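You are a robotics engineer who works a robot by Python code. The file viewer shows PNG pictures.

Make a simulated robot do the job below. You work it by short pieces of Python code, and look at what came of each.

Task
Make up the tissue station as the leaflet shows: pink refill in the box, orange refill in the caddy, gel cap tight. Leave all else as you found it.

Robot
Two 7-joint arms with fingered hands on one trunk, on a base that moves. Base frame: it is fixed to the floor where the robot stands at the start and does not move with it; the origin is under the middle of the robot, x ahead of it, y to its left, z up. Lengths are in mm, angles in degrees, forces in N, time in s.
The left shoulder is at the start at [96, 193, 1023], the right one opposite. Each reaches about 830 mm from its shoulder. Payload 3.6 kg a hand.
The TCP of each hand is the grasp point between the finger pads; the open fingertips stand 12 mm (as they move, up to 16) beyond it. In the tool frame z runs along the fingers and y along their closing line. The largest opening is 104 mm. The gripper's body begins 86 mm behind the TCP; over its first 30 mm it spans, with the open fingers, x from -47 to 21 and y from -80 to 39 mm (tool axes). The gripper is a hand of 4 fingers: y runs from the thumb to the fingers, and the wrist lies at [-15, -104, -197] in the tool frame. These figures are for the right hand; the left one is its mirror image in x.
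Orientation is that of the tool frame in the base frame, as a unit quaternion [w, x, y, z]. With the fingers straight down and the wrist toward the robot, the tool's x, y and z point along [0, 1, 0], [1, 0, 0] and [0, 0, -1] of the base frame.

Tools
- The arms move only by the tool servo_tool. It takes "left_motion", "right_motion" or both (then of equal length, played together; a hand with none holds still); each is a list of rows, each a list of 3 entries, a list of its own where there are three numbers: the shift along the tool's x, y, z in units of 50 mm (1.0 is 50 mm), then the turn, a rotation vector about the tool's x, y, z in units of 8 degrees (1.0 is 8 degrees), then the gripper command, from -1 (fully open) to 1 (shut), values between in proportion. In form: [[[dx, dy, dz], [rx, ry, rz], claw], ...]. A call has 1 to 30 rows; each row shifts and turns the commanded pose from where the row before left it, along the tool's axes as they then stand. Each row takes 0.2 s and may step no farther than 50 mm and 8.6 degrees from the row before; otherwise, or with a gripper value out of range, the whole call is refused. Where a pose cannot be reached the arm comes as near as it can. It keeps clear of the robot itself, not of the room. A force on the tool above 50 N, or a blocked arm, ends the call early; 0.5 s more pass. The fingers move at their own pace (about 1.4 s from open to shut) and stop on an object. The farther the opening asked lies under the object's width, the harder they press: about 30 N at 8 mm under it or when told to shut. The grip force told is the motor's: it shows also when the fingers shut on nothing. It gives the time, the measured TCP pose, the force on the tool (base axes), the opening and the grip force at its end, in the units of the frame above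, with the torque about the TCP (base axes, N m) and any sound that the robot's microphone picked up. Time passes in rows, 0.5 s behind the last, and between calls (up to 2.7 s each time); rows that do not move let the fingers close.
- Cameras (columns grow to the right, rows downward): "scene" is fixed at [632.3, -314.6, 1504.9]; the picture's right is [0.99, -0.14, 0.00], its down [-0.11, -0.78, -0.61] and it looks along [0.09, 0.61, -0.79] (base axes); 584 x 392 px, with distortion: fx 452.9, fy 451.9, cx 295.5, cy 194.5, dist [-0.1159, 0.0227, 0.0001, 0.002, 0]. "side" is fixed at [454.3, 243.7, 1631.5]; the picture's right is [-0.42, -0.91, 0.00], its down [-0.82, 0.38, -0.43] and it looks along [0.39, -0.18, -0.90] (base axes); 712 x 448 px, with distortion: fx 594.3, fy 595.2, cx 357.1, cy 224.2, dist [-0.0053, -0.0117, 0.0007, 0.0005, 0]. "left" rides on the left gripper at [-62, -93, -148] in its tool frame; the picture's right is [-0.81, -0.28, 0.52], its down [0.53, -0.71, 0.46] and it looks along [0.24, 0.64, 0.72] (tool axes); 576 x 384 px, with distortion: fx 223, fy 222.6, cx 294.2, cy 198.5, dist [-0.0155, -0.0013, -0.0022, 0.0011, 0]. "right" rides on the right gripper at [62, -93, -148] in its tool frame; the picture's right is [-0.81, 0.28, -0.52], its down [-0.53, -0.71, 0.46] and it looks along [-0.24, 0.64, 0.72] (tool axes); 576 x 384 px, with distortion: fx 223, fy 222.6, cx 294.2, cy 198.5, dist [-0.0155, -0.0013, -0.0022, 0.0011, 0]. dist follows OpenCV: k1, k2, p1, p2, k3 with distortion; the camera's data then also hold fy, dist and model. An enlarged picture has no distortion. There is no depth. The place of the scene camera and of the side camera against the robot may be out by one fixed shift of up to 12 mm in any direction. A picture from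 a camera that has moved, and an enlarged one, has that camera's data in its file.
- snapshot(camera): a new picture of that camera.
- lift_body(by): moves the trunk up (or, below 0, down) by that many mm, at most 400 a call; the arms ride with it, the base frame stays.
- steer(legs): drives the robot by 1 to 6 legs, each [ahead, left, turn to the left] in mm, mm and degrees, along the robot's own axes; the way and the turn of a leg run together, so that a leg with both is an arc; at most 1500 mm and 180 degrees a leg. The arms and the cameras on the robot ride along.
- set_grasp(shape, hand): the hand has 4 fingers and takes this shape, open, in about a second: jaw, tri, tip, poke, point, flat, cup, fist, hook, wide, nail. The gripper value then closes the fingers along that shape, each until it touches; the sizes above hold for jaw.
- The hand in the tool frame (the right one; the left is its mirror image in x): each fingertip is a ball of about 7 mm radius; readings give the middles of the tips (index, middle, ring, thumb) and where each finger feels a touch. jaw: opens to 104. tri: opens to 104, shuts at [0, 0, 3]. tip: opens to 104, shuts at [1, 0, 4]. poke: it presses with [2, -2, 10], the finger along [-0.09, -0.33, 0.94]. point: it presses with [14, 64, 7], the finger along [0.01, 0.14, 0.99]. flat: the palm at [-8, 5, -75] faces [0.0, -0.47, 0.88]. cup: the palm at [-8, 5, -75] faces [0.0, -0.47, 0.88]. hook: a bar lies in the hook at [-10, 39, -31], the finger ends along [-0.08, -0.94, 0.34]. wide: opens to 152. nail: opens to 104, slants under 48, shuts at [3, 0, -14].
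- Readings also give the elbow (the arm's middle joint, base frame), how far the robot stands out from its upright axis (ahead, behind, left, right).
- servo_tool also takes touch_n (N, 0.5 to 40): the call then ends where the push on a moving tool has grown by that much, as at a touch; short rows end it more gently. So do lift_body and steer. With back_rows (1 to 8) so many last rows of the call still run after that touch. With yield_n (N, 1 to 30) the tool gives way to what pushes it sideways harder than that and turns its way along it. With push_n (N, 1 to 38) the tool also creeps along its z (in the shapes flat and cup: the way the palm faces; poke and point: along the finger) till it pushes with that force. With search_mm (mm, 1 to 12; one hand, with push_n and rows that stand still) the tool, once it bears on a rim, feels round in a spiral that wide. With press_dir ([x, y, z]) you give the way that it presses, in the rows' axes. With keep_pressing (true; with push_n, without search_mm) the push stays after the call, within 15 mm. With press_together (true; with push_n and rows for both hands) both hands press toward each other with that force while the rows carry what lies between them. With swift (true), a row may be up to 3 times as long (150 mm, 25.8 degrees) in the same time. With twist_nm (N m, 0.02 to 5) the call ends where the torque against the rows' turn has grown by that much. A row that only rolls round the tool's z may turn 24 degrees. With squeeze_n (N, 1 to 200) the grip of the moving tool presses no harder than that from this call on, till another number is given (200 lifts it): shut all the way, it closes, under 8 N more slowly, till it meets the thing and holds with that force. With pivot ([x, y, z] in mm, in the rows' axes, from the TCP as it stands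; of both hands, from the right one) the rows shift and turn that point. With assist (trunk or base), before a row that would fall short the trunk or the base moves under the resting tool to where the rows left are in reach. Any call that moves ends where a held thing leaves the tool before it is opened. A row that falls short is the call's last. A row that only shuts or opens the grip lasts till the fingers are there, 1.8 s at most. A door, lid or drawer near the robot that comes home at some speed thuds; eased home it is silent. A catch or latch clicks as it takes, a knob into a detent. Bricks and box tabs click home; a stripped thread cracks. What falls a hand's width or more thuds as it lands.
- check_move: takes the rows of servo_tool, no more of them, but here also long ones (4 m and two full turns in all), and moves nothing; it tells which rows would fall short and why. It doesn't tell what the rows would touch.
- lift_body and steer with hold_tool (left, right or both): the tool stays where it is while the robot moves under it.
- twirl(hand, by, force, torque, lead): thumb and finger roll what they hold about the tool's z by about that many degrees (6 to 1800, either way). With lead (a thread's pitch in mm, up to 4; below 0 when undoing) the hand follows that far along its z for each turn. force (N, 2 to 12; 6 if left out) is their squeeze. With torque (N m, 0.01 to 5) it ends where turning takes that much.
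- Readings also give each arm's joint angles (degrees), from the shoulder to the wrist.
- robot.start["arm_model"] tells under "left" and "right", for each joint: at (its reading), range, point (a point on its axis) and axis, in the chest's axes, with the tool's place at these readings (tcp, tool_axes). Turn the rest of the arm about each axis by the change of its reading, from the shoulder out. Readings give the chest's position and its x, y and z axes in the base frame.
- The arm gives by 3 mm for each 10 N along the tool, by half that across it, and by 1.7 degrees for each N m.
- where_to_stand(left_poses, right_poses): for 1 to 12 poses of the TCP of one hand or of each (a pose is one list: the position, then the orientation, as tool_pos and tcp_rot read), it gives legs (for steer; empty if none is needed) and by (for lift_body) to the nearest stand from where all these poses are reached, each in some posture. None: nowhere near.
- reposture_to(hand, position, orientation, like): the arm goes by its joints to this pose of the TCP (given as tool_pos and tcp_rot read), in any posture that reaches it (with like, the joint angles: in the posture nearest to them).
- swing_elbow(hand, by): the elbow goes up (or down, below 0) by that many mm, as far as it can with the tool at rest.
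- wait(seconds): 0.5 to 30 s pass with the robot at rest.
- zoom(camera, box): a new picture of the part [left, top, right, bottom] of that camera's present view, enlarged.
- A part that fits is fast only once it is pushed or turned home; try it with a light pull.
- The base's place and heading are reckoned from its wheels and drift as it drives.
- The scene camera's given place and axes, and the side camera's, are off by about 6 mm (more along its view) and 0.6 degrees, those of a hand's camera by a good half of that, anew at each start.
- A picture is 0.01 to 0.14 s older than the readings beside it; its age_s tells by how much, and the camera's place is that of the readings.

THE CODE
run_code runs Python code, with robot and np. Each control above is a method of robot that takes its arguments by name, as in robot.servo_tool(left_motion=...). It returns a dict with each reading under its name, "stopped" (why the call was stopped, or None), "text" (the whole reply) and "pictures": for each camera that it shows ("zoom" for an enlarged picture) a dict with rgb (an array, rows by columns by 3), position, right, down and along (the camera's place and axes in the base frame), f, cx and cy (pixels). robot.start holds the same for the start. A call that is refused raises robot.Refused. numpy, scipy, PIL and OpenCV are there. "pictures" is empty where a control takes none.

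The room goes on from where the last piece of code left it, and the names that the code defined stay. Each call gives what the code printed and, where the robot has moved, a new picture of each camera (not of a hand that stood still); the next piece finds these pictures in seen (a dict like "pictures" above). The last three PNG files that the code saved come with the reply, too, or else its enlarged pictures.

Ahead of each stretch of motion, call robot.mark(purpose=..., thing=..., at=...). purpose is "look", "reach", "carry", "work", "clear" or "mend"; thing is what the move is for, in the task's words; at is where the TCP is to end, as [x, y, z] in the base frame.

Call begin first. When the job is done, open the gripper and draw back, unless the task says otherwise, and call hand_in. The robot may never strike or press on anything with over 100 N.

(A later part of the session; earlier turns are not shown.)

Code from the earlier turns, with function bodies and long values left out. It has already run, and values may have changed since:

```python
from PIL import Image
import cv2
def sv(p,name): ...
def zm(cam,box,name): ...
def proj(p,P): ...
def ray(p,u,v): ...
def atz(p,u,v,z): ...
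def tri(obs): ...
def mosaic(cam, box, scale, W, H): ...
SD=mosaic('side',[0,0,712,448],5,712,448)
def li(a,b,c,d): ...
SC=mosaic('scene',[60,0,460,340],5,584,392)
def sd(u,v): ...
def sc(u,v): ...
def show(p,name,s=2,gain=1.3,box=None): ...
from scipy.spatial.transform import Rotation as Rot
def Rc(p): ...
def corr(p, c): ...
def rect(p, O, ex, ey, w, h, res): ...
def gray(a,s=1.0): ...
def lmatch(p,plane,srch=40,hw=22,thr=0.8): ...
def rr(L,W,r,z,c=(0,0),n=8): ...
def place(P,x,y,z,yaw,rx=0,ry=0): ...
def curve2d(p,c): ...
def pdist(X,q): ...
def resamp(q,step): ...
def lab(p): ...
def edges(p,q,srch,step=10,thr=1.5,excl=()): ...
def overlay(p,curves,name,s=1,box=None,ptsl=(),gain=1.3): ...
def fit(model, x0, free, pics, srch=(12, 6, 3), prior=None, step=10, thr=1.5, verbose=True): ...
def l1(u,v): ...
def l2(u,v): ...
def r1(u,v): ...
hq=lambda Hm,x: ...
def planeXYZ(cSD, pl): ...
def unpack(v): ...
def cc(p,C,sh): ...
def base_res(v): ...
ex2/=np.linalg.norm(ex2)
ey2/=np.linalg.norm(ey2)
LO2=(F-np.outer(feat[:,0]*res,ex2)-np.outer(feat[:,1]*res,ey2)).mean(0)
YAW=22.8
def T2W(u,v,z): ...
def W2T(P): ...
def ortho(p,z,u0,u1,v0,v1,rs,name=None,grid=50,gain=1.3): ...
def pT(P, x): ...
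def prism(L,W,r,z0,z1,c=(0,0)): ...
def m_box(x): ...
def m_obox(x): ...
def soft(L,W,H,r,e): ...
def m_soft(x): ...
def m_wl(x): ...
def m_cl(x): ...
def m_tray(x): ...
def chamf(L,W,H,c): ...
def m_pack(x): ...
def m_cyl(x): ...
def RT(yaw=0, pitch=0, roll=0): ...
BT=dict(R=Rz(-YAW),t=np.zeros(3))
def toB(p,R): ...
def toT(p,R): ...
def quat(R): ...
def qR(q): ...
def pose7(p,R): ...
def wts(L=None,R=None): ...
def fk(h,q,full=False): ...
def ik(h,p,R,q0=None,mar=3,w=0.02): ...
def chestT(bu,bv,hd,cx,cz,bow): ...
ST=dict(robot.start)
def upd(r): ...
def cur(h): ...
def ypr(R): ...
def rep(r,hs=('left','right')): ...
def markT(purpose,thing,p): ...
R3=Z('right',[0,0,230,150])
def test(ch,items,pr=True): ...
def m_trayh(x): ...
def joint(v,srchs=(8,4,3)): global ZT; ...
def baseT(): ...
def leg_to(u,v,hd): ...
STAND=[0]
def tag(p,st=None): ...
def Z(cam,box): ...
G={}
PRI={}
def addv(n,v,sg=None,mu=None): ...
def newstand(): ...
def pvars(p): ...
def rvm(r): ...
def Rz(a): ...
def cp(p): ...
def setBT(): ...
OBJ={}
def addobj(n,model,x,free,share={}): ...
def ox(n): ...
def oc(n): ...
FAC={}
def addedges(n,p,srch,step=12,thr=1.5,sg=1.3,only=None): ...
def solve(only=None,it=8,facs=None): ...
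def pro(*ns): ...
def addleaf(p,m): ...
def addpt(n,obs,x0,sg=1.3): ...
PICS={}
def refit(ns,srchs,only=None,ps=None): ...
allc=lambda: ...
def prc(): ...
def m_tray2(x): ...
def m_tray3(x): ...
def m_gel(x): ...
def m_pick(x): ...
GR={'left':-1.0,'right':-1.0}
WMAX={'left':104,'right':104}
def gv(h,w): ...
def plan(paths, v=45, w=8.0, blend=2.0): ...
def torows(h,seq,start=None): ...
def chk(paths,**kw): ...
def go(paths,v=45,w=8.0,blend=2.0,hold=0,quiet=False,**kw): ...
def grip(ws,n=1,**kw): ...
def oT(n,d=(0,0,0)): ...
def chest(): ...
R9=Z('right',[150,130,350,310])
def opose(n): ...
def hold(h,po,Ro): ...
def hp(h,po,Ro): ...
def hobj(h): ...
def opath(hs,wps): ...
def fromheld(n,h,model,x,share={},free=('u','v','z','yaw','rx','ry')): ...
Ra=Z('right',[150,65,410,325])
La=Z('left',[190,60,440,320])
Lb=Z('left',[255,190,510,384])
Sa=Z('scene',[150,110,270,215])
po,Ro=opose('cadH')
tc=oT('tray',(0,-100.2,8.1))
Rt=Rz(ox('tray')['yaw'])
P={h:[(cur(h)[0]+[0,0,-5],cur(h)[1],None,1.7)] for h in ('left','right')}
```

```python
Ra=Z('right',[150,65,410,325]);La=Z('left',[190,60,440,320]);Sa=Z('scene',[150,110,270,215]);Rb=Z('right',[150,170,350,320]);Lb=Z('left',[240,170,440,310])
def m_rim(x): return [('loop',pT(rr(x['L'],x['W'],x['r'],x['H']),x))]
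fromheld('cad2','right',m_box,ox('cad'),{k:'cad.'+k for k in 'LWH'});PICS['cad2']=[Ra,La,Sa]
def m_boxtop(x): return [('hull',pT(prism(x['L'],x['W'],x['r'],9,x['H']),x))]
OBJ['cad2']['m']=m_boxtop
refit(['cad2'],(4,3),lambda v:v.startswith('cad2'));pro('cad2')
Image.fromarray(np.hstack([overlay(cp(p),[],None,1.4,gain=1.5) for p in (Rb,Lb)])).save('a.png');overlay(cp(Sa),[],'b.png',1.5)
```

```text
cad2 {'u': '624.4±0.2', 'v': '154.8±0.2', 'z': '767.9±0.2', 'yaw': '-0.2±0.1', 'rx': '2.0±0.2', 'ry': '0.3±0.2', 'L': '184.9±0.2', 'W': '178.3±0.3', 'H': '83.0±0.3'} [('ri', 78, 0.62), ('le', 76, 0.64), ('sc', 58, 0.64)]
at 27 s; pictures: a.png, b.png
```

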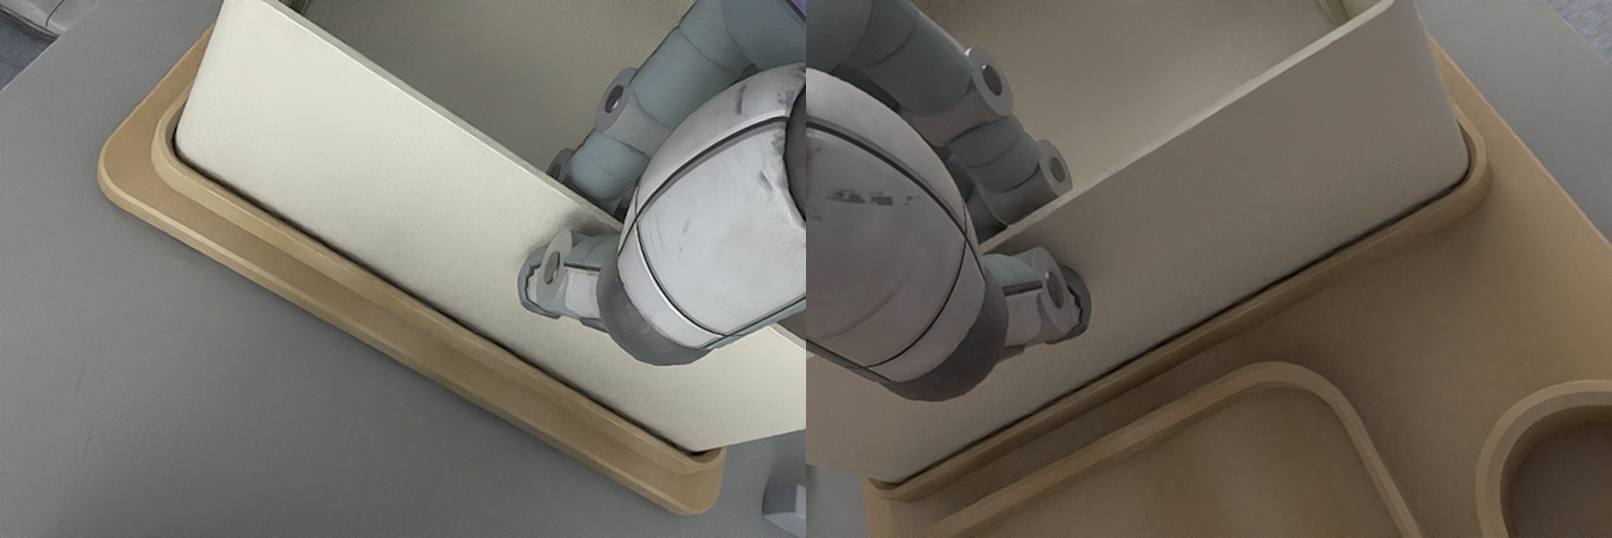

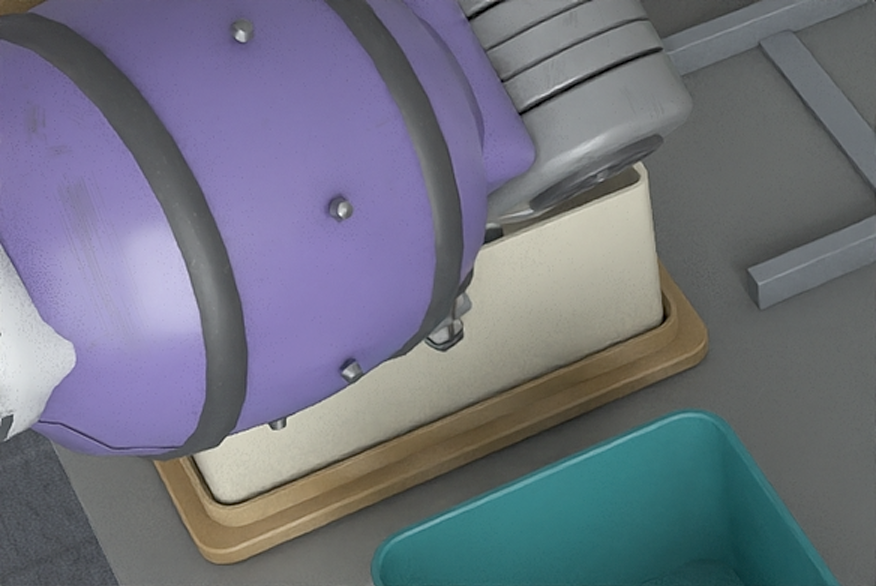

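```python
for k in [k for k in FAC if k[0]=='cad2']: del FAC[k]
pl_,Rl=cur('left');pr_,Rr=cur('right')
pb_=oT('box',(0,3,88.3-30));yb=ox('box')['yaw'];print(pb_)
P={'left':[(pl_+[0,0,55],Rl,36,25),((640,560,990),RT(-20),104)],'right':[(pr_+[0,0,55],Rr,36,25),(pb_+[0,0,100],RT(yb),104)]}
r=chk({'right':P['right']+[(pb_,RT(yb))]});r=chk(P)
```

```text
[ 622.21755567 -120.15794923  816.41832182]
18 rows; every row is in reach
right fingertips at the last pose, as now bent (base frame): [[619.0, 132.0, 811.0], [626.0, 118.0, 812.0], [633.0, 102.0, 815.0], [612.0, 123.0, 812.0]]
16 rows; every row is in reach
left fingertips at the last pose, as now bent (base frame): [[379.0, 755.0, 987.0], [379.0, 769.0, 986.0], [378.0, 787.0, 990.0], [367.0, 759.0, 988.0]]
right fingertips at the last pose, as now bent (base frame): [[619.0, 132.0, 912.0], [626.0, 117.0, 913.0], [633.0, 102.0, 915.0], [611.0, 122.0, 912.0]]
at 27 s; pictures: scene, side
```

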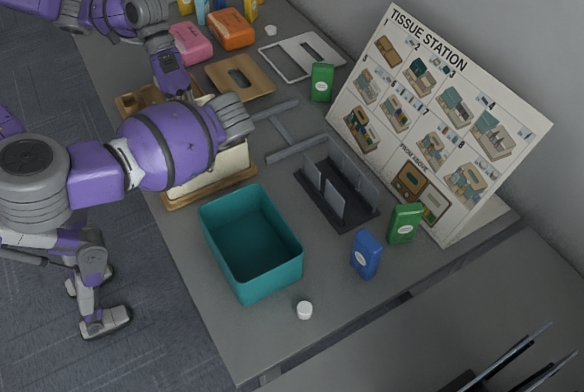

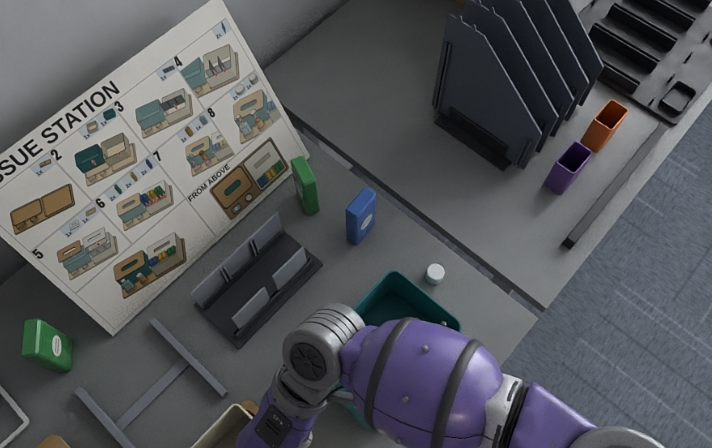

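```python
_rep=rep
def rep(r,hs=('left','right'),touch=False):
    upd(r);s=r.get('stopped');print('t',r.get('t'),'stopped:',s[:110] if s else None)
    for h in hs:
        p,R=cur(h);print(' ',h,p.round(1),'ypr',ypr(R).round(1),'F',(BT['R']@ST[h+'_ft_force']).round(1),'M',(BT['R']@ST[h+'_moment']).round(2),'w',ST[h+'_width'],'g',ST[h+'_grasp_force'],'q',np.round(ST[h+'_joint angles']).astype(int).tolist())
    known=('t:','left_','right_','trunk travel','robot x','stands out','chest ','left joints allow','right joints allow','stopped in')
    for l in r['text'].split('\n'):
        if l.strip() and (not l.startswith(known) or (touch and '_touch' in l)): print('  >',l[:400])
def shape(h,s):
    r=robot.set_grasp(shape=s,hand=h);GR[h]=-1.0;WMAX[h]=152 if s=='wide' else 104;rep(r,[h]);print(r[h+'_fingertips']);return r
markT('clear','caddy',pr_+[0,0,55])
r=grip({'left':30,'right':30})
P['left'][1]=((650,620,990),RT(-20),104)
markT('reach','box',pb_)
r=go(P)
r=shape('right','wide')
```

```text
t 28.7 stopped: None
  left [623.9 241.7 833.9] ypr [-89.   -0.   -0.1] F [ 1.1 -0.7  1.5] M [-0.02 -0.01  0.03] w 31.0 g 0.1 q [78, 4, -60, 93, 59, -77, -20]
  right [625.2  69.5 832. ] ypr [91.3  0.4  0. ] F [ 0.4 -1.2 -0.5] M [-0.02 -0.02  0.02] w 29.5 g 0.0 q [88, 78, -73, 94, 121, -69, -86]
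t 32.4 stopped: None
  left [651.4 621.4 991.4] ypr [-20.1  -0.2  -0.2] F [-0.1 -0.2 -0.5] M [ 0.01 -0.02  0.02] w 97.2 g 0.0 q [68, 54, -17, 131, 64, -95, 28]
  right [ 622.9 -121.   916.3] ypr [0.2 0.2 0.3] F [-0.2  0.3  0.2] M [0.03 0.01 0.  ] w 101.3 g 0.1 q [82, 106, -69, 102, 99, -36, -3]
t 33.3 stopped: None
  right [ 622.8 -121.2  916.4] ypr [-0.2  0.2  0.3] F [-0.2 -0.7  0.4] M [-0.02 -0.05  0.  ] w 149.4 g 0.0 q [82, 106, -68, 103, 98, -36, -2]
[[5.7, 83.1, -12.5], [-10.6, 82.3, -13.6], [-26.8, 80.0, -13.5], [0.1, -82.9, -14.0]]
at 33 s; pictures: scene, right, left, side
```

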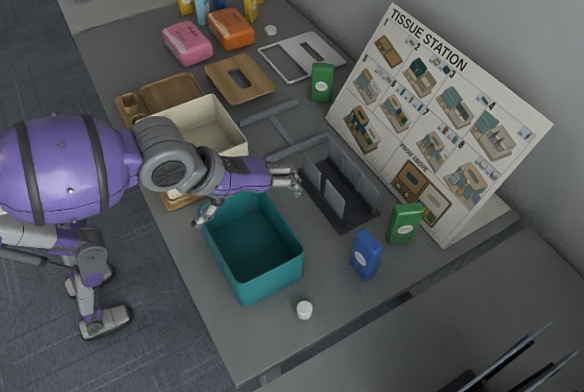

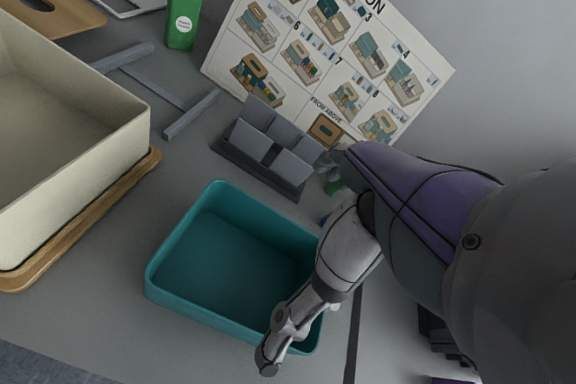

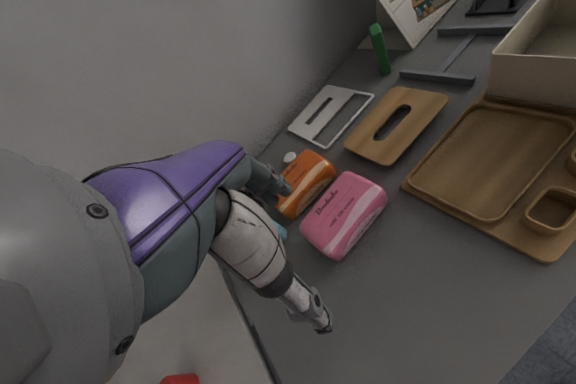

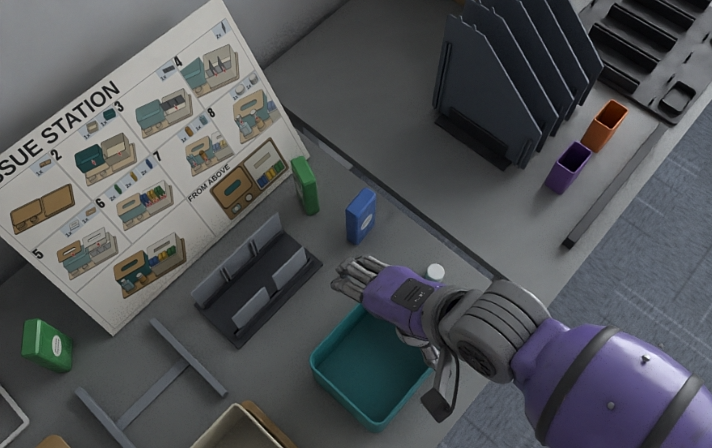

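```python
Ra=Z('right',[130,165,350,370]);Rb=Z('right',[195,0,460,170]);Rc_=Z('right',[200,85,340,205]);Rd=Z('right',[0,0,180,300]);La=Z('left',[395,0,576,270]);Da=Z('side',[180,200,330,350])
m=lmatch(cp(Rb),(LO2,ex2,ey2),thr=0.75);print(len(m));addleaf(Rb,m)
def m_div(x): return [('hull',pT(prism(x['T'],x['W'],.3,x['H']-x.get('vis',52),x['H']),x))]
def mid(a,b): return W2T(np.array([(G[f'{a}.{i}']+G[f'{b}.{i}'])/2 for i in range(3)]))
for n,(a,b),W_ in [('dl',('longTL','longTR'),170.4),('d1',('s1TL','s1TR'),61.3),('d2',('s2TL','s2TR'),61.3)]:
    c=mid(a,b);addobj(n,m_div,dict(u=c[0],v=c[1],z=c[2]-75,yaw=0,T=3,W=W_,H=75),['u','v','z','yaw','W','T','ry']if 0 else ['u','v','z','yaw','W','T']);PICS[n]=[SC,SD,Rc_,R3,Da]
    PRI[n+'.T']=(3,.5)
addobj('cad2',m_boxtop,dict(ox('cad'),u=624,v=153.2,z=G['ZT']+9,yaw=0),['u','v','z','yaw'],{k:'cad.'+k for k in 'LWH'});PICS['cad2']=[Rd,La]
PICS['box']+=[Ra];PICS['tray']+=[La]
for s in (5,3):
    for n in ('dl','d1','d2','cad2'):
        for p in PICS[n]: addedges(n,p,s,thr=2.5)
    addedges('box',Ra,s);addedges('tray',La,s);solve(it=3)
prc();pro('box','cad2','tray','dl','d1','d2')
overlay(cp(Rc_),oc('dl')+oc('d1')+oc('d2'),'a.png',2);overlay(cp(Rd),oc('cad2')+oc('box'),'b.png',1.5)
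```

```text
57
scene [ 4.03 -2.73 -1.08 -0.2   0.15 -0.48] [2.65 2.75 3.18 0.02 0.04 0.05]
side [ 1.5   2.74  0.38  0.28 -0.08  0.23] [2.72 2.69 3.18 0.03 0.05 0.06]
left [ 0.11  1.25 -0.62  0.6  -0.04 -0.01] [1.02 0.91 1.4  0.05 0.05 0.05]
right [-1.09  1.24 -4.83 -0.25 -0.04  0.24] [1.01 0.9  1.4  0.05 0.05 0.05]
sh [3.2 1.9 1.6] ZT 758.70 1.91 stand [0.46 1.43 0.27]
box {'u': '622.3±0.4', 'v': '-123.5±0.4', 'yaw': '-0.1±0.1', 'L': '130.8±0.1', 'W': '178.8±0.1', 'H': '87.5±0.2', 'z': '758.7±1.9'} [('sc', 132, 0.95), ('si', 143, 0.83), ('le', 52, 0.88), ('ri', 62, 0.98), ('le', 72, 0.9), ('ri', 37, 0.86), ('ri', 88, 0.95), ('ri', 79, 0.84)]
cad2 {'u': '624.7±0.7', 'v': '151.7±0.5', 'z': '768.8±2.0', 'yaw': '-0.1±0.2', 'L': '184.6±0.2', 'W': '178.1±0.3', 'H': '82.9±0.3'} [('ri', 45, 1.0), ('le', 27, 0.85)]
tray {'u': '624.4±0.6', 'v': '252.6±0.5', 'yaw': '-0.1±0.1', 'L': '210.6±0.2', 't': '8.1±0.2', 'W': '404.3±0.2', 'hf': '17.1±0.2', 'hs': '27.4±0.4', 'z': '758.7±1.9'} [('sc', 61, 1.0), ('si', 29, 0.93), ('sc', 107, 0.86), ('le', 46, 0.76), ('le', 61, 0.7), ('le', 67, 0.76), ('ri', 103, 0.82), ('sc', 82, 0.65), ('ri', 69, 0.51), ('le', 80, 0.79), ('le', 82, 0.59)]
dl {'u': '873.5±0.4', 'v': '-81.3±0.6', 'z': '763.8±1.9', 'yaw': '-0.1±0.1', 'W': '171.1±0.2', 'T': '3.3±0.1'} [('sc', 66, 0.97), ('si', 103, 0.97), ('ri', 59, 0.88), ('ri', 52, 0.56), ('si', 65, 0.98)]
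d1 {'u': '803.4±0.4', 'v': '-40.9±0.6', 'z': '763.6±1.9', 'yaw': '-0.1±0.2', 'W': '62.1±0.2', 'T': '3.1±0.1'} [('sc', 30, 0.93), ('si', 49, 1.0), ('ri', 35, 0.71), ('ri', 27, 0.96), ('si', 29, 1.0)]
d2 {'u': '804.7±0.4', 'v': '-121.3±0.6', 'z': '763.8±1.9', 'yaw': '-0.1±0.2', 'W': '60.7±0.2', 'T': '4.8±0.1'} [('sc', 36, 0.94), ('si', 47, 0.85), ('ri', 32, 0.56), ('ri', 24, 0.83), ('si', 28, 0.86)]
at 36 s; pictures: a.png, b.png
```

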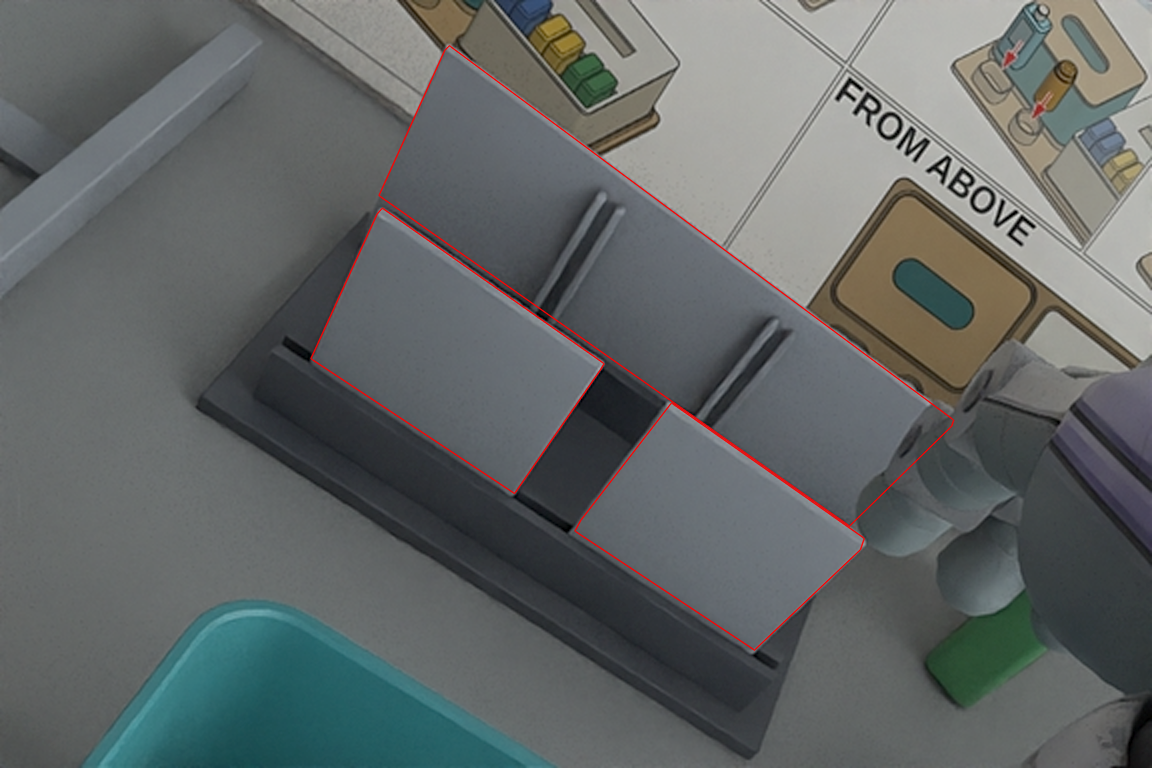

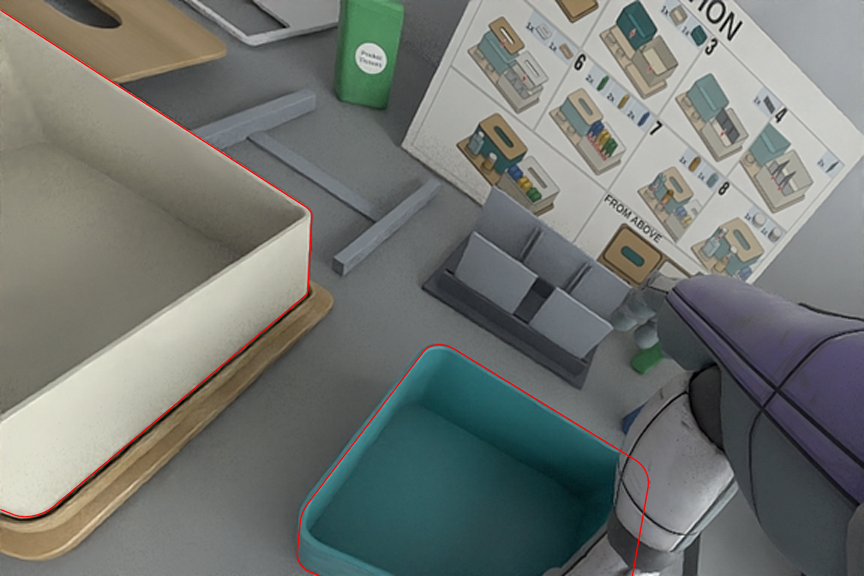

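```python
pb_=oT('box',(0,3,87.5-35));yb=ox('box')['yaw']
markT('reach','box',pb_)
r=go({'right':[(pb_+[0,0,45],RT(yb),None,35),(pb_,RT(yb),None,22)]})
if not r['stopped']:
    r=grip({'right':0},n=1);rep(r,['right'],True);print(r['right_fingertips'])
    po,Ro=opose('box');hold('right',po,Ro)
    tb=oT('tray',(29.8,101,10));Rt=Rz(ox('tray')['yaw'])
    P=opath(['right'],[(po+[0,0,125],Ro,None,35),(np.r_[tb[:2],po[2]+125],Rt,None,45),(tb+[0,0,22],Rt,None,28)])
    c=chk(P,blend=1.5)
```

```text
t 37.4 stopped: None
  right [ 620.2 -120.9  819.2] ypr [ 0.2 -0.9 -0.3] F [-5.6  1.6 16.3] M [ 0.    0.5  -0.01] w 152.2 g 0.0 q [75, 99, -77, 98, 93, -22, -1]
t 38.2 stopped: None
  right [ 620.3 -120.9  819.3] ypr [ 0.2 -0.6 -0.3] F [-4.6  0.8 17.2] M [-0.05  0.54  0.04] w 149.9 g 5.1 q [75, 99, -77, 98, 92, -22, 0]
t 38.2 stopped: None
  right [ 620.3 -120.9  819.3] ypr [ 0.2 -0.6 -0.3] F [-4.6  0.8 17.2] M [-0.05  0.54  0.04] w 149.9 g 5.1 q [75, 99, -77, 98, 92, -22, 0]
  > right_touch: [[8.2, 74.6, -30.5], [-11.4, 74.3, -11.5], [-27.7, 74.7, -29.4], [-0.9, -55.9, -27.8]]
[[6.4, 84.4, -15.5], [-10.5, 80.2, -11.3], [-28.7, 82.1, -15.3], [0.7, -84.1, -15.7]]
20 rows; every row is in reach
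right fingertips at the last pose, as now bent (base frame): [[540.0, 616.0, 860.0], [543.0, 599.0, 855.0], [551.0, 584.0, 859.0], [388.0, 547.0, 859.0]]
at 38 s; pictures: scene, right, side
```

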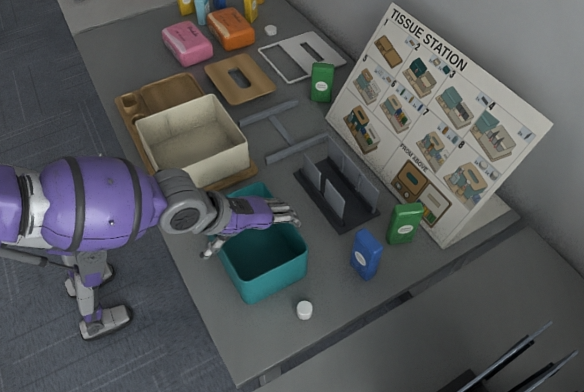

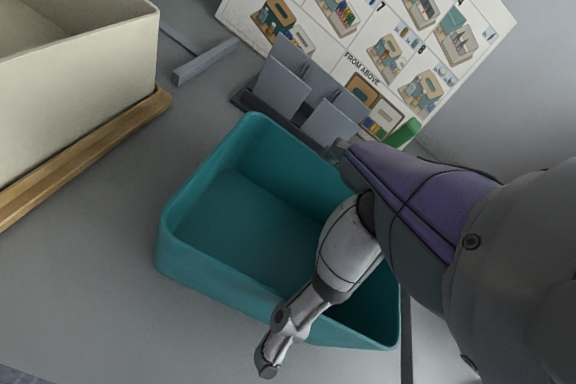

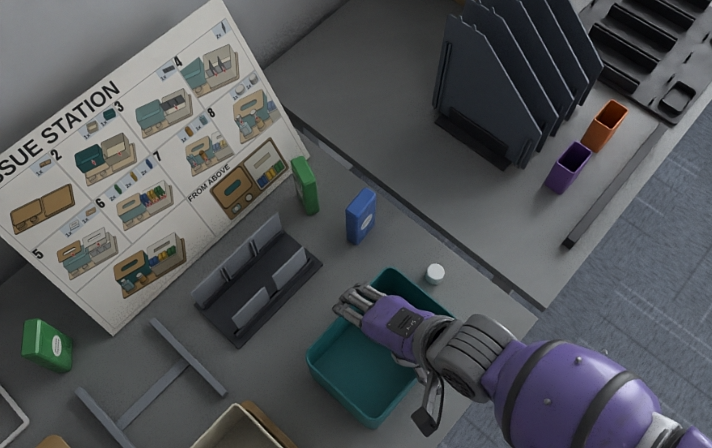

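```python
Sa=Z('scene',[190,185,310,265]);Da=Z('side',[325,275,485,425]);Ra=Z('right',[230,230,380,384])
p,R=cur('right')
def toolpts(h,P):
    p,R=cur(h);return (np.array(P,float)@R.T+p)@Rz(YAW).T
tips=toolpts('right',ST['right_fingertips']+ST['right_touch'])
for q,n in ((Sa,'a'),(Da,'b'),(Ra,'c')): overlay(cp(q),[],n+'.png',2 if n=='a' else 1.5,ptsl=[proj(cp(q),tips)])
```

```text
at 41 s; pictures: a.png, b.png, c.png
```

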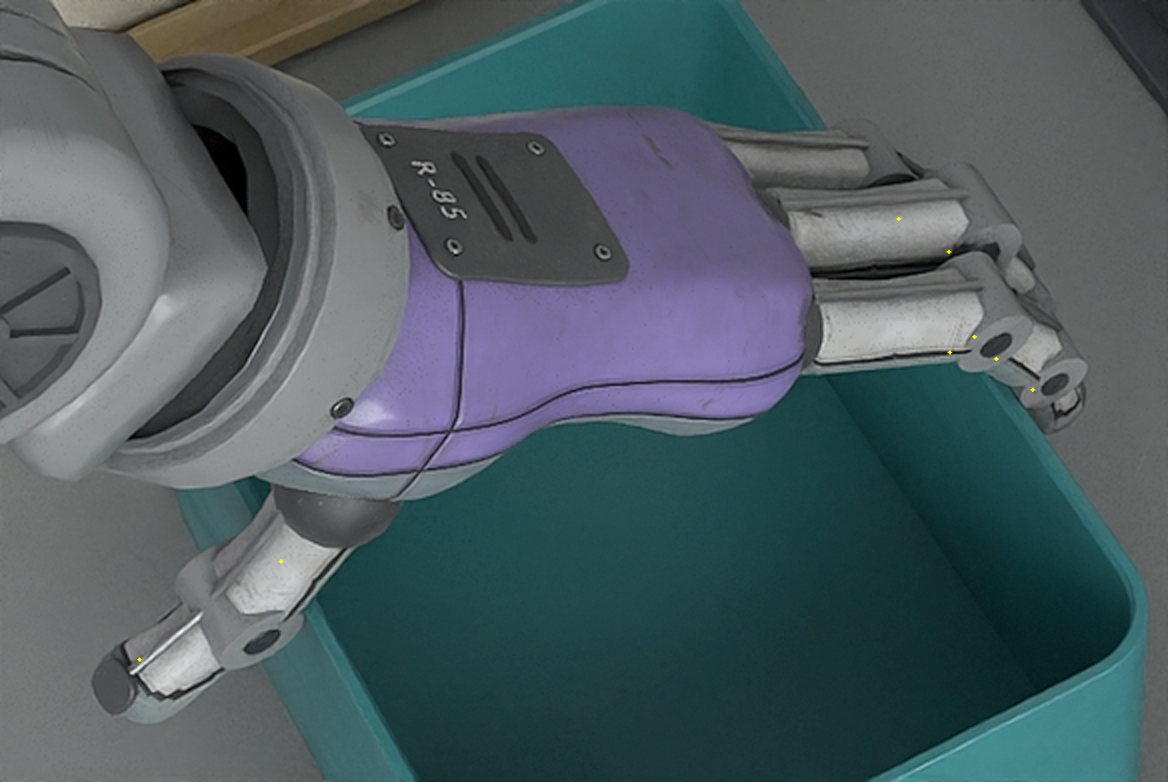

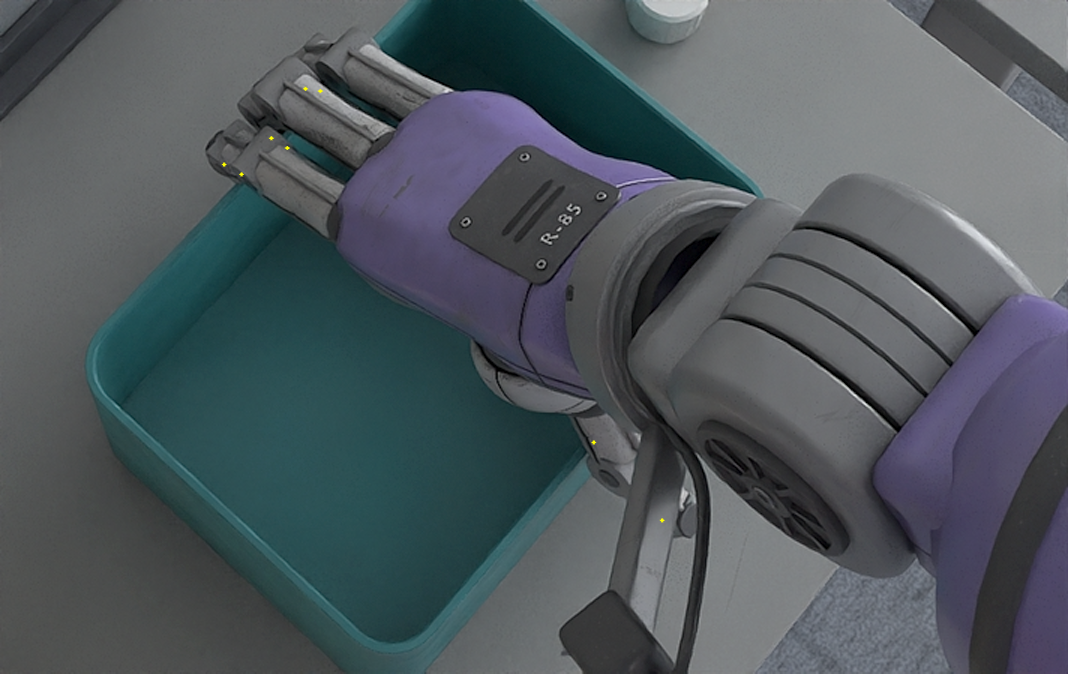

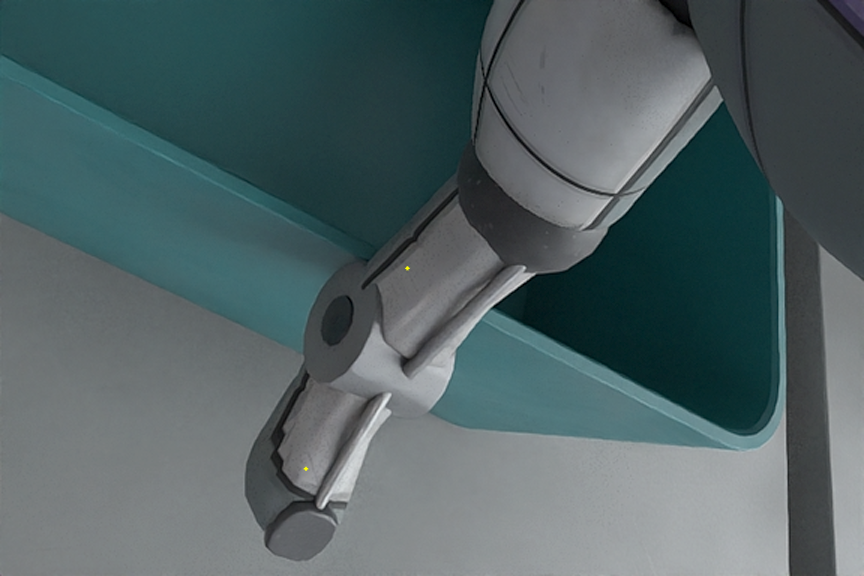

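```python
def intool(q,uv,xpl,p,R):
    o=np.array(q['position']);d=ray(q,*uv);o=R.T@(Rz(-YAW)@o-p);d=R.T@Rz(-YAW)@d
    return (o+d*(xpl-o[0])/d[0]).round(1)
p,R=cur('right');q=cp(Sa);h2=lambda u,v,s=2:((u+.5)/s-.5,(v+.5)/s-.5)
print('wide thumb IP',intool(q,h2(262,641),-10,p,R),'MCP',intool(q,h2(335,505),0,p,R),'end',intool(q,h2(112,686),0,p,R))
print('wide ring PIP',intool(q,h2(996,345),-39,p,R),'DIP',intool(q,h2(1055,383),-37,p,R))
q=cp(Ra);print('IP',intool(q,h2(337,320,1.5),10,p,R),'end',intool(q,h2(300,530,1.5),0,p,R))
p0=Rz(-YAW)@np.array(robot.start['left_tool_pos']);R0_=Rz(-YAW)@qR(robot.start['left_tcp_rot']);q=cp(SC)
print('jaw thumb IP',intool(q,(429,1002),-10,p0,R0_),'MCP',intool(q,(440,940),0,p0,R0_),'index PIP',intool(q,(708,957),-22,p0,R0_),'DIP',intool(q,(745,992),-18,p0,R0_),'MCP',intool(q,(645,872),-18,p0,R0_),'mid PIP',intool(q,(764,899),0,p0,R0_))
print('chk tip',proj(q,(np.array(robot.start['left_fingertips'])@R0_.T+p0)@Rz(YAW).T).round())
```

```text
wide thumb IP [-10.  -64.6 -20.9] MCP [  0.  -44.  -35.5] end [  0.  -90.1 -12.5]
wide ring PIP [-39.   67.9 -52.6] DIP [-37.   81.8 -28.1]
IP [ 10.  -68.  -31.5] end [  0.  -91.1 -18. ]
jaw thumb IP [-10.  -52.3 -19.6] MCP [  0.  -43.9 -40. ] index PIP [-22.   46.7 -43.7] DIP [-18.   54.8 -17.6] MCP [-18.   33.9 -84.8] mid PIP [ -0.   65.7 -44.8]
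chk tip [[ 765. 1001.]
 [ 765.  964.]
 [ 768.  921.]
 [ 430. 1018.]]
at 41 s; pictures: none, as the robot has not moved
```

```python
p,R=cur('right')
markT('mend','box',p+[0,0,90])
GR['right']=-1.0
r=go({'right':[(p+[0,0,25],RT(0),None,20),(p+[0,0,100],RT(0),None,40)]},blend=1)
r=shape('right','jaw')
Sa=Z('scene',[190,170,315,310]);Da=Z('side',[295,260,475,440]);Ra=Z('right',[130,150,360,370])
addobj('box1',m_box,dict(ox('box'),u=631),['u','v','yaw'],{k:'box.'+k for k in 'LWH'});PICS['box1']=[Sa,Da,Ra]
refit(['box1'],(12,6,3),lambda v:v.startswith('box1'));pro('box1')
overlay(cp(Ra),oc('box1'),'a.png',1.2)
Ls=[((631,-36,838),RT(-90)),((654,441,848),RT(-90)),((640,200,965),RT(-90))]
Rs=[((631,-211,838),RT(90)),((654,266,848),RT(90)),((640,25,965),RT(90)),((873.5,-81,830),RT()),((601,152,840),RT()),((601,152,930),RT()),((804,-121,830),RT()),((567,181,840),RT(90)),((567,123,930),RT(90))]
for b in [(220,150,0),(240,130,0)]:
    print(b);test(chestT(*b,57,1155,29.7),[('left',*a) for a in Ls]+[('right',*a) for a in Rs])
wts(Ls,Rs)
```

```text
t 42.1 stopped: None
  right [ 621.7 -119.7  911.6] ypr [0.1 0.4 0.2] F [-1.1  0.3 -0.6] M [-0.02 -0.   -0.02] w 151.6 g 0.1 q [82, 107, -69, 104, 98, -35, -2]
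t 43.0 stopped: None
  right [ 621.8 -119.9  911.2] ypr [0.1 0.4 0.2] F [ 0.3 -0.7  0. ] M [ 0.02 -0.01 -0.01] w 104.2 g 0.0 q [82, 107, -69, 103, 98, -35, -2]
[[6.0, 60.6, 2.1], [-11.5, 61.7, 2.7], [-27.7, 64.6, -2.6], [1.4, -59.7, 0.9]]
box1 {'u': '629.8±0.1', 'v': '-123.6±0.1', 'yaw': '-0.2±0.1', 'L': '130.8±0.1', 'W': '178.8±0.1', 'H': '87.5±0.2', 'z': '758.7±1.9'} [('sc', 76, 0.91), ('si', 82, 0.78), ('ri', 76, 0.76)]
(220, 150, 0)
left (631, -36, 838) err 0 [ 96.   7. -83.  92.  72. -58.  -9.] elbow [ 583.  351. 1023.]
left (654, 441, 848) err 0 [ 74.  71. -52.  98. 111. -74. -74.] elbow [ 393.  630. 1070.]
left (640, 200, 965) err 0 [102.  46. -65. 117.  98. -72. -23.] elbow [ 522.  550. 1086.]
right (631, -211, 838) err 0 [ 61.  76. -40.  92. 115. -78. -86.] elbow [ 361. -341. 1078.]
right (654, 266, 848) err 0 [ 95.  18. -78.  98.  77. -61. -16.] elbow [ 575. -111. 1024.]
right (640, 25, 965) err 0 [ 99.  58. -61. 117. 106. -74. -35.] elbow [ 474. -294. 1093.]
right (873.5, -81, 830) err 0 [ 90.  43. -64.  82.  45. -61.  40.] elbow [ 515. -234. 1032.]
right (601, 152, 840) err 0 [ 117.   20. -112.  134.   39.  -93.  120.] elbow [ 596. -122. 1119.]
right (601, 152, 930) err 0 [ 130.   21. -102.  138.   57.  -95.  118.] elbow [ 592. -129. 1191.]
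right (804, -121, 830) err 0 [ 83.  57. -62. 100.  46. -61.  45.] elbow [ 455. -291. 1042.]
right (567, 181, 840) err 0 [ 88.  37. -78. 125.  69. -61.  -7.] elbow [ 525. -206. 1009.]
right (567, 123, 930) err 0 [100.  48. -72. 133.  88. -64.  -9.] elbow [ 512. -258. 1076.]
(240, 130, 0)
left (631, -36, 838) err 0 [ 94.  11. -82. 100.  69. -60.  -5.] elbow [ 598.  353. 1015.]
left (654, 441, 848) err 0 [ 65.  75. -44. 100. 113. -74. -76.] elbow [ 391.  619. 1075.]
left (640, 200, 965) err 0 [103.  52. -66. 122. 101. -70. -23.] elbow [ 522.  552. 1094.]
right (631, -211, 838) err 0 [ 48.  78. -28. 100. 114. -75. -82.] elbow [ 364. -365. 1077.]
right (654, 266, 848) err 0 [ 95.  15. -80. 100.  74. -60. -10.] elbow [ 597. -118. 1022.]
right (640, 25, 965) err 0 [ 99.  57. -62. 122. 104. -72. -29.] elbow [ 497. -311. 1091.]
right (873.5, -81, 830) err 0 [ 90.  44. -68.  88.  44. -63.  46.] elbow [ 531. -261. 1036.]
right (601, 152, 840) err 0 [ 107.   17. -104.  134.   36. -103.  116.] elbow [ 611. -127. 1069.]
right (601, 152, 930) err 0 [ 136.   14. -106.  138.   61.  -92.  127.] elbow [ 614. -109. 1224.]
right (804, -121, 830) err 0 [ 83.  58. -64. 106.  43. -63.  50.] elbow [ 471. -314. 1042.]
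right (567, 181, 840) err 0 [ 88.  33. -80. 127.  65. -62.  -1.] elbow [ 552. -210. 1004.]
right (567, 123, 930) err 0 [102.  45. -76. 136.  84. -63.  -2.] elbow [ 545. -265. 1081.]
legs: [[0.0, -225.0, 0.0]]
by: -100.0
at 45 s; pictures: scene, right, side, a.png
```

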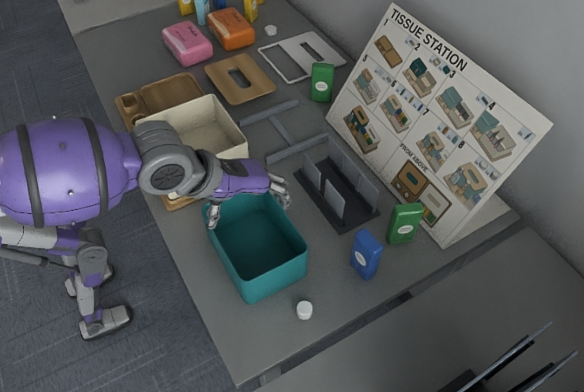

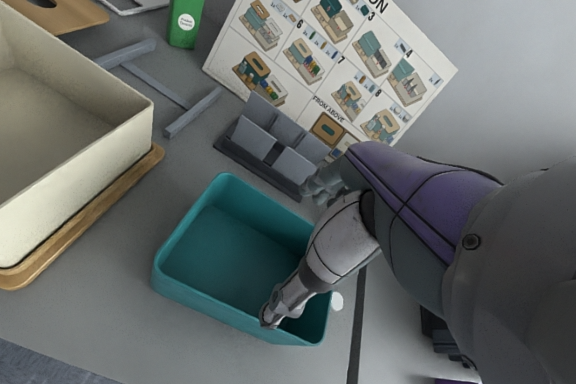

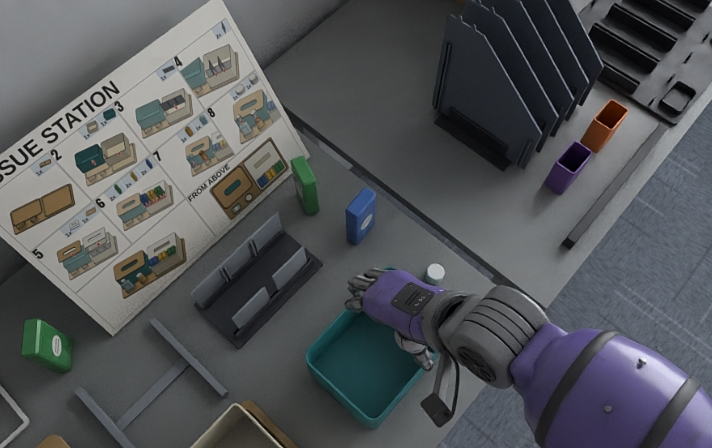

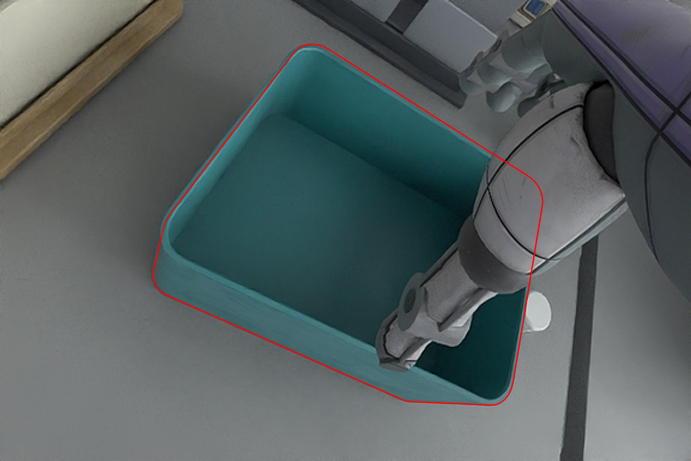

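```python
q=cp(SD)
for n,(u,v,z) in {'rackfoot':(435,120,758),'rackfoot2':(507,168,758),'ruler':(566,246,758),'cup':(552,190,758)}.items(): print(n,W2T(atz(q,u*5+2,v*5+2,z)).round())
markT('reach','box',(630,-211,838))
r=robot.steer(legs=[leg_to(188,160,0)],hold_tool='right');rep(r);newstand();setBT();print(baseT())
def localize(pics,objs,srchs=(10,5,3),leaf=True,full=False):
    # pics: list of pictures; objs: per picture list of object names
    st=f'st{STAND[0]}.'
    if leaf:
        for p in pics:
            m=lmatch(cp(p),(LO2,ex2,ey2),thr=0.75)
            if len(m)>=10: addleaf(p,m);print('leaf',len(m))
        solve(lambda v:v.startswith(st),it=4)
    for s in srchs:
        for p,ns in zip(pics,objs):
            for n in ns: addedges(n,p,s)
        solve(lambda v:v.startswith(st) or (s<4 and v[0]=='p' and v[1].isdigit() and int(v[1:].split('.')[0]) in [p.get('pid') for p in pics]),it=4)
    if full: solve(it=2)
    print('stand',np.round([G[st+str(i)] for i in range(3)],2),[(k[0],F['p']['cam'][0],len(F['r']),round(float((abs(F['r'])<1).mean()),2)) for k,F in FAC.items() if any(F.get('p') is p for p in pics)])
Ra=Z('right',[130,150,360,370]);Rb=Z('right',[195,0,460,170])
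localize([Ra,Rb],[['box1'],[]],(6,3))
```

```text
rackfoot [ 834. -509.  758.]
rackfoot2 [ 679. -514.  758.]
ruler [ 522. -458.  758.]
cup [ 597. -529.  758.]
t 50.6 stopped: None
  left [643.8 367.3 991.1] ypr [-21.8  -0.    0. ] F [ 0.5 -0.6  0.3] M [-0.   -0.01  0.01] w 97.2 g 0.1 q [68, 54, -17, 131, 64, -96, 28]
  right [ 621.7 -122.5  911. ] ypr [-0.3  0.6  0.4] F [-0.1 -0.9  0.8] M [-0.02  0.01  0.  ] w 103.7 g 0.1 q [79, 84, -57, 136, 51, -66, 59]
(np.float64(188.40120445091424), np.float64(158.8185099482379), np.float64(-0.526141071783807))
leaf 59
stand [ 2.39 -0.22  0.3 ] [('leaf', 'r', 118, 1.0), ('box1', 'r', 75, 0.8)]
at 51 s; pictures: scene, left, side, 184_zoom.png, 185_zoom.png
```

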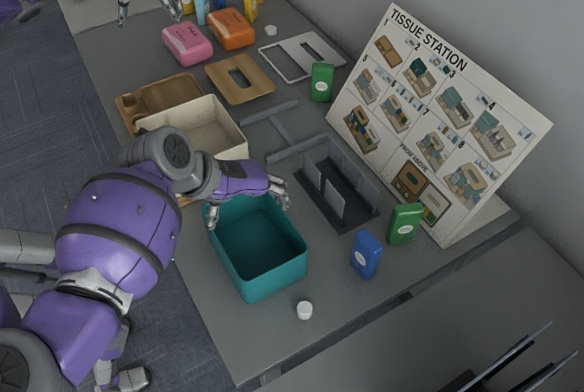

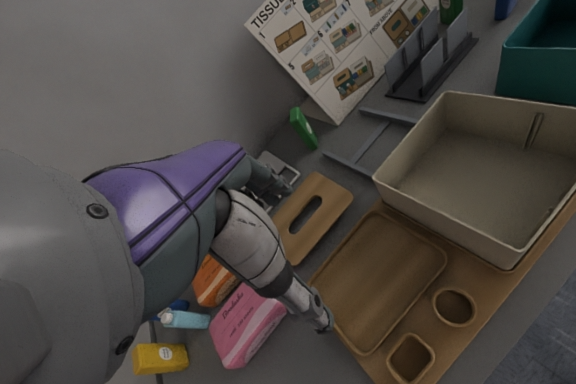

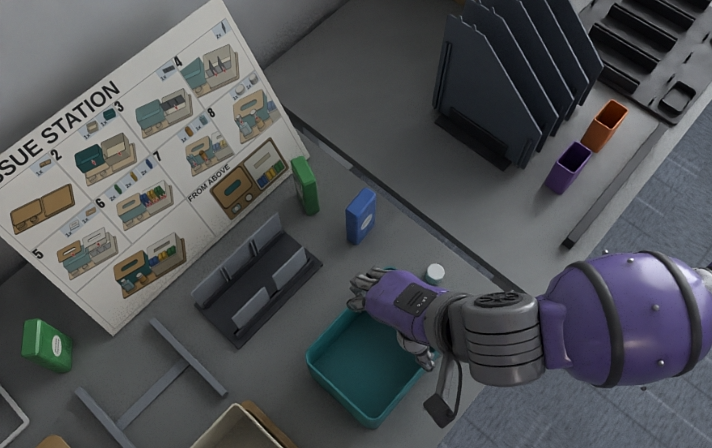

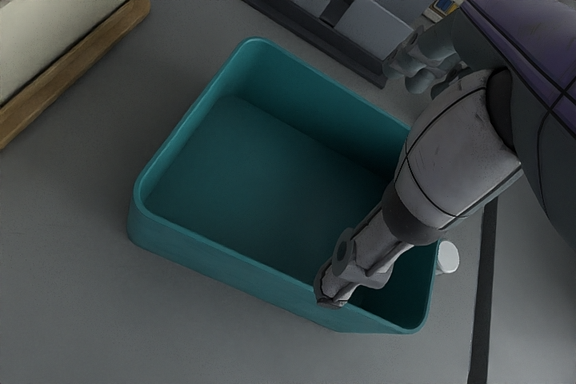

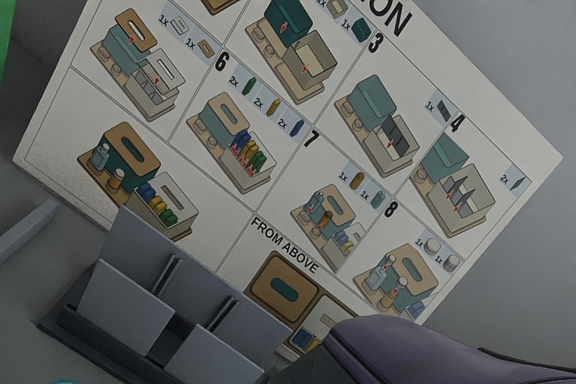

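```python
La=Z('left',[365,80,576,280]);Lb=Z('left',[300,200,520,384]);Lc=Z('left',[120,280,250,384]);Ld=Z('left',[490,95,576,160]);Le=Z('left',[235,0,440,135])
m=lmatch(cp(Le),(LO2,ex2,ey2),thr=0.75);print(len(m))
if len(m)>9: addleaf(Le,m)
PICS['cad2']+=[La];PICS['y2']+=[Lc]
for s in (6,3):
    addedges('cad2',La,s);addedges('tray',Lb,s);addedges('y2',Lc,s+3);addedges('gel',Lc,s);solve(it=3)
prc();pro('cad2','y2','gel','box1')
def wallview(p,n,O,e1,e2,w,h,rs=0.1,gain=1.6):
    po,Ro=opose(n);M=Rz(YAW);a,_=rect(cp(p),M@(po+Ro@np.array(O,float)),M@Ro@np.array(e1,float),M@Ro@np.array(e2,float),int(w/rs),int(h/rs),rs)
    a=a.astype(float);lo,hi=np.percentile(a,[1,99]);a=np.clip((a-lo)/(hi-lo+1)*255,0,255).astype(np.uint8).copy()
    for i in range(0,int(w),5): cv2.line(a,(int(i/rs),0),(int(i/rs),14 if i%10==0 else 7),(255,0,0))
    for j in range(0,int(h),10): cv2.line(a,(0,int(j/rs)),(12,int(j/rs)),(255,0,0))
    return a
RaH,LaH=PICS['cadH'][:2]
ims=[wallview(Ld,'cad2',(-5,-83,90),(-1,0,0),(0,0,-1),40,90,.125),wallview(LaH,'cadH',(-5,-83,90),(-1,0,0),(0,0,-1),40,90,.125),wallview(RaH,'cadH',(-5,83,90),(-1,0,0),(0,0,-1),40,90,.125),wallview(R9,'cad',(-5,83,90),(-1,0,0),(0,0,-1),40,90,.125),wallview(SC,'cad',(-5,83,90),(-1,0,0),(0,0,-1),40,90,.125)]
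Image.fromarray(np.hstack(ims)).save('a.png');show(Ld,'b.png',1.5)
```

```text
33
scene [ 3.85 -2.65 -1.11 -0.2   0.17 -0.44] [2.65 2.75 3.18 0.02 0.04 0.05]
side [ 1.43  2.65  0.62  0.28 -0.06  0.26] [2.71 2.69 3.18 0.03 0.04 0.06]
left [ 0.04  1.48 -0.57  0.61  0.02  0.03] [1.02 0.9  1.4  0.05 0.05 0.05]
right [-1.04  1.1  -4.63 -0.27 -0.04  0.26] [1.01 0.89 1.4  0.04 0.04 0.05]
sh [3.1 2.  1.4] ZT 758.57 1.91 stand [ 1.61 -0.75  0.37]
cad2 {'u': '623.4±0.5', 'v': '151.2±0.5', 'z': '770.6±1.9', 'yaw': '0.1±0.1', 'L': '184.7±0.2', 'W': '178.2±0.2', 'H': '82.8±0.3'} [('ri', 45, 1.0), ('le', 27, 0.74), ('le', 91, 0.79)]
y2 {'u': '841.2±1.1', 'v': '751.2±0.8', 'yaw': '2.9±0.6', 'H': '105.3±0.1', 'z': '758.6±1.9'} [('sc', 29, 0.48), ('le', 48, 0.79)]
gel {'u': '865.9±1.0', 'v': '677.6±0.8', 'yaw': '45.2±0.5', 'L': '46.9±0.7', 'W': '27.4±0.2', 'H': '82.8±0.4', 'R': '9.3±0.2', 'Hn': '13.0±0.5', 'z': '758.6±1.9'} [('sc', 41, 0.88), ('ri', 46, 0.87), ('le', 22, 0.91), ('le', 42, 0.62)]
box1 {'u': '629.9±0.4', 'v': '-123.6±0.4', 'yaw': '-0.2±0.1', 'L': '130.7±0.1', 'W': '178.6±0.1', 'H': '87.5±0.2', 'z': '758.6±1.9'} [('sc', 76, 0.91), ('si', 82, 0.78), ('ri', 76, 0.82), ('ri', 75, 0.8)]
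at 53 s; pictures: a.png, b.png
```

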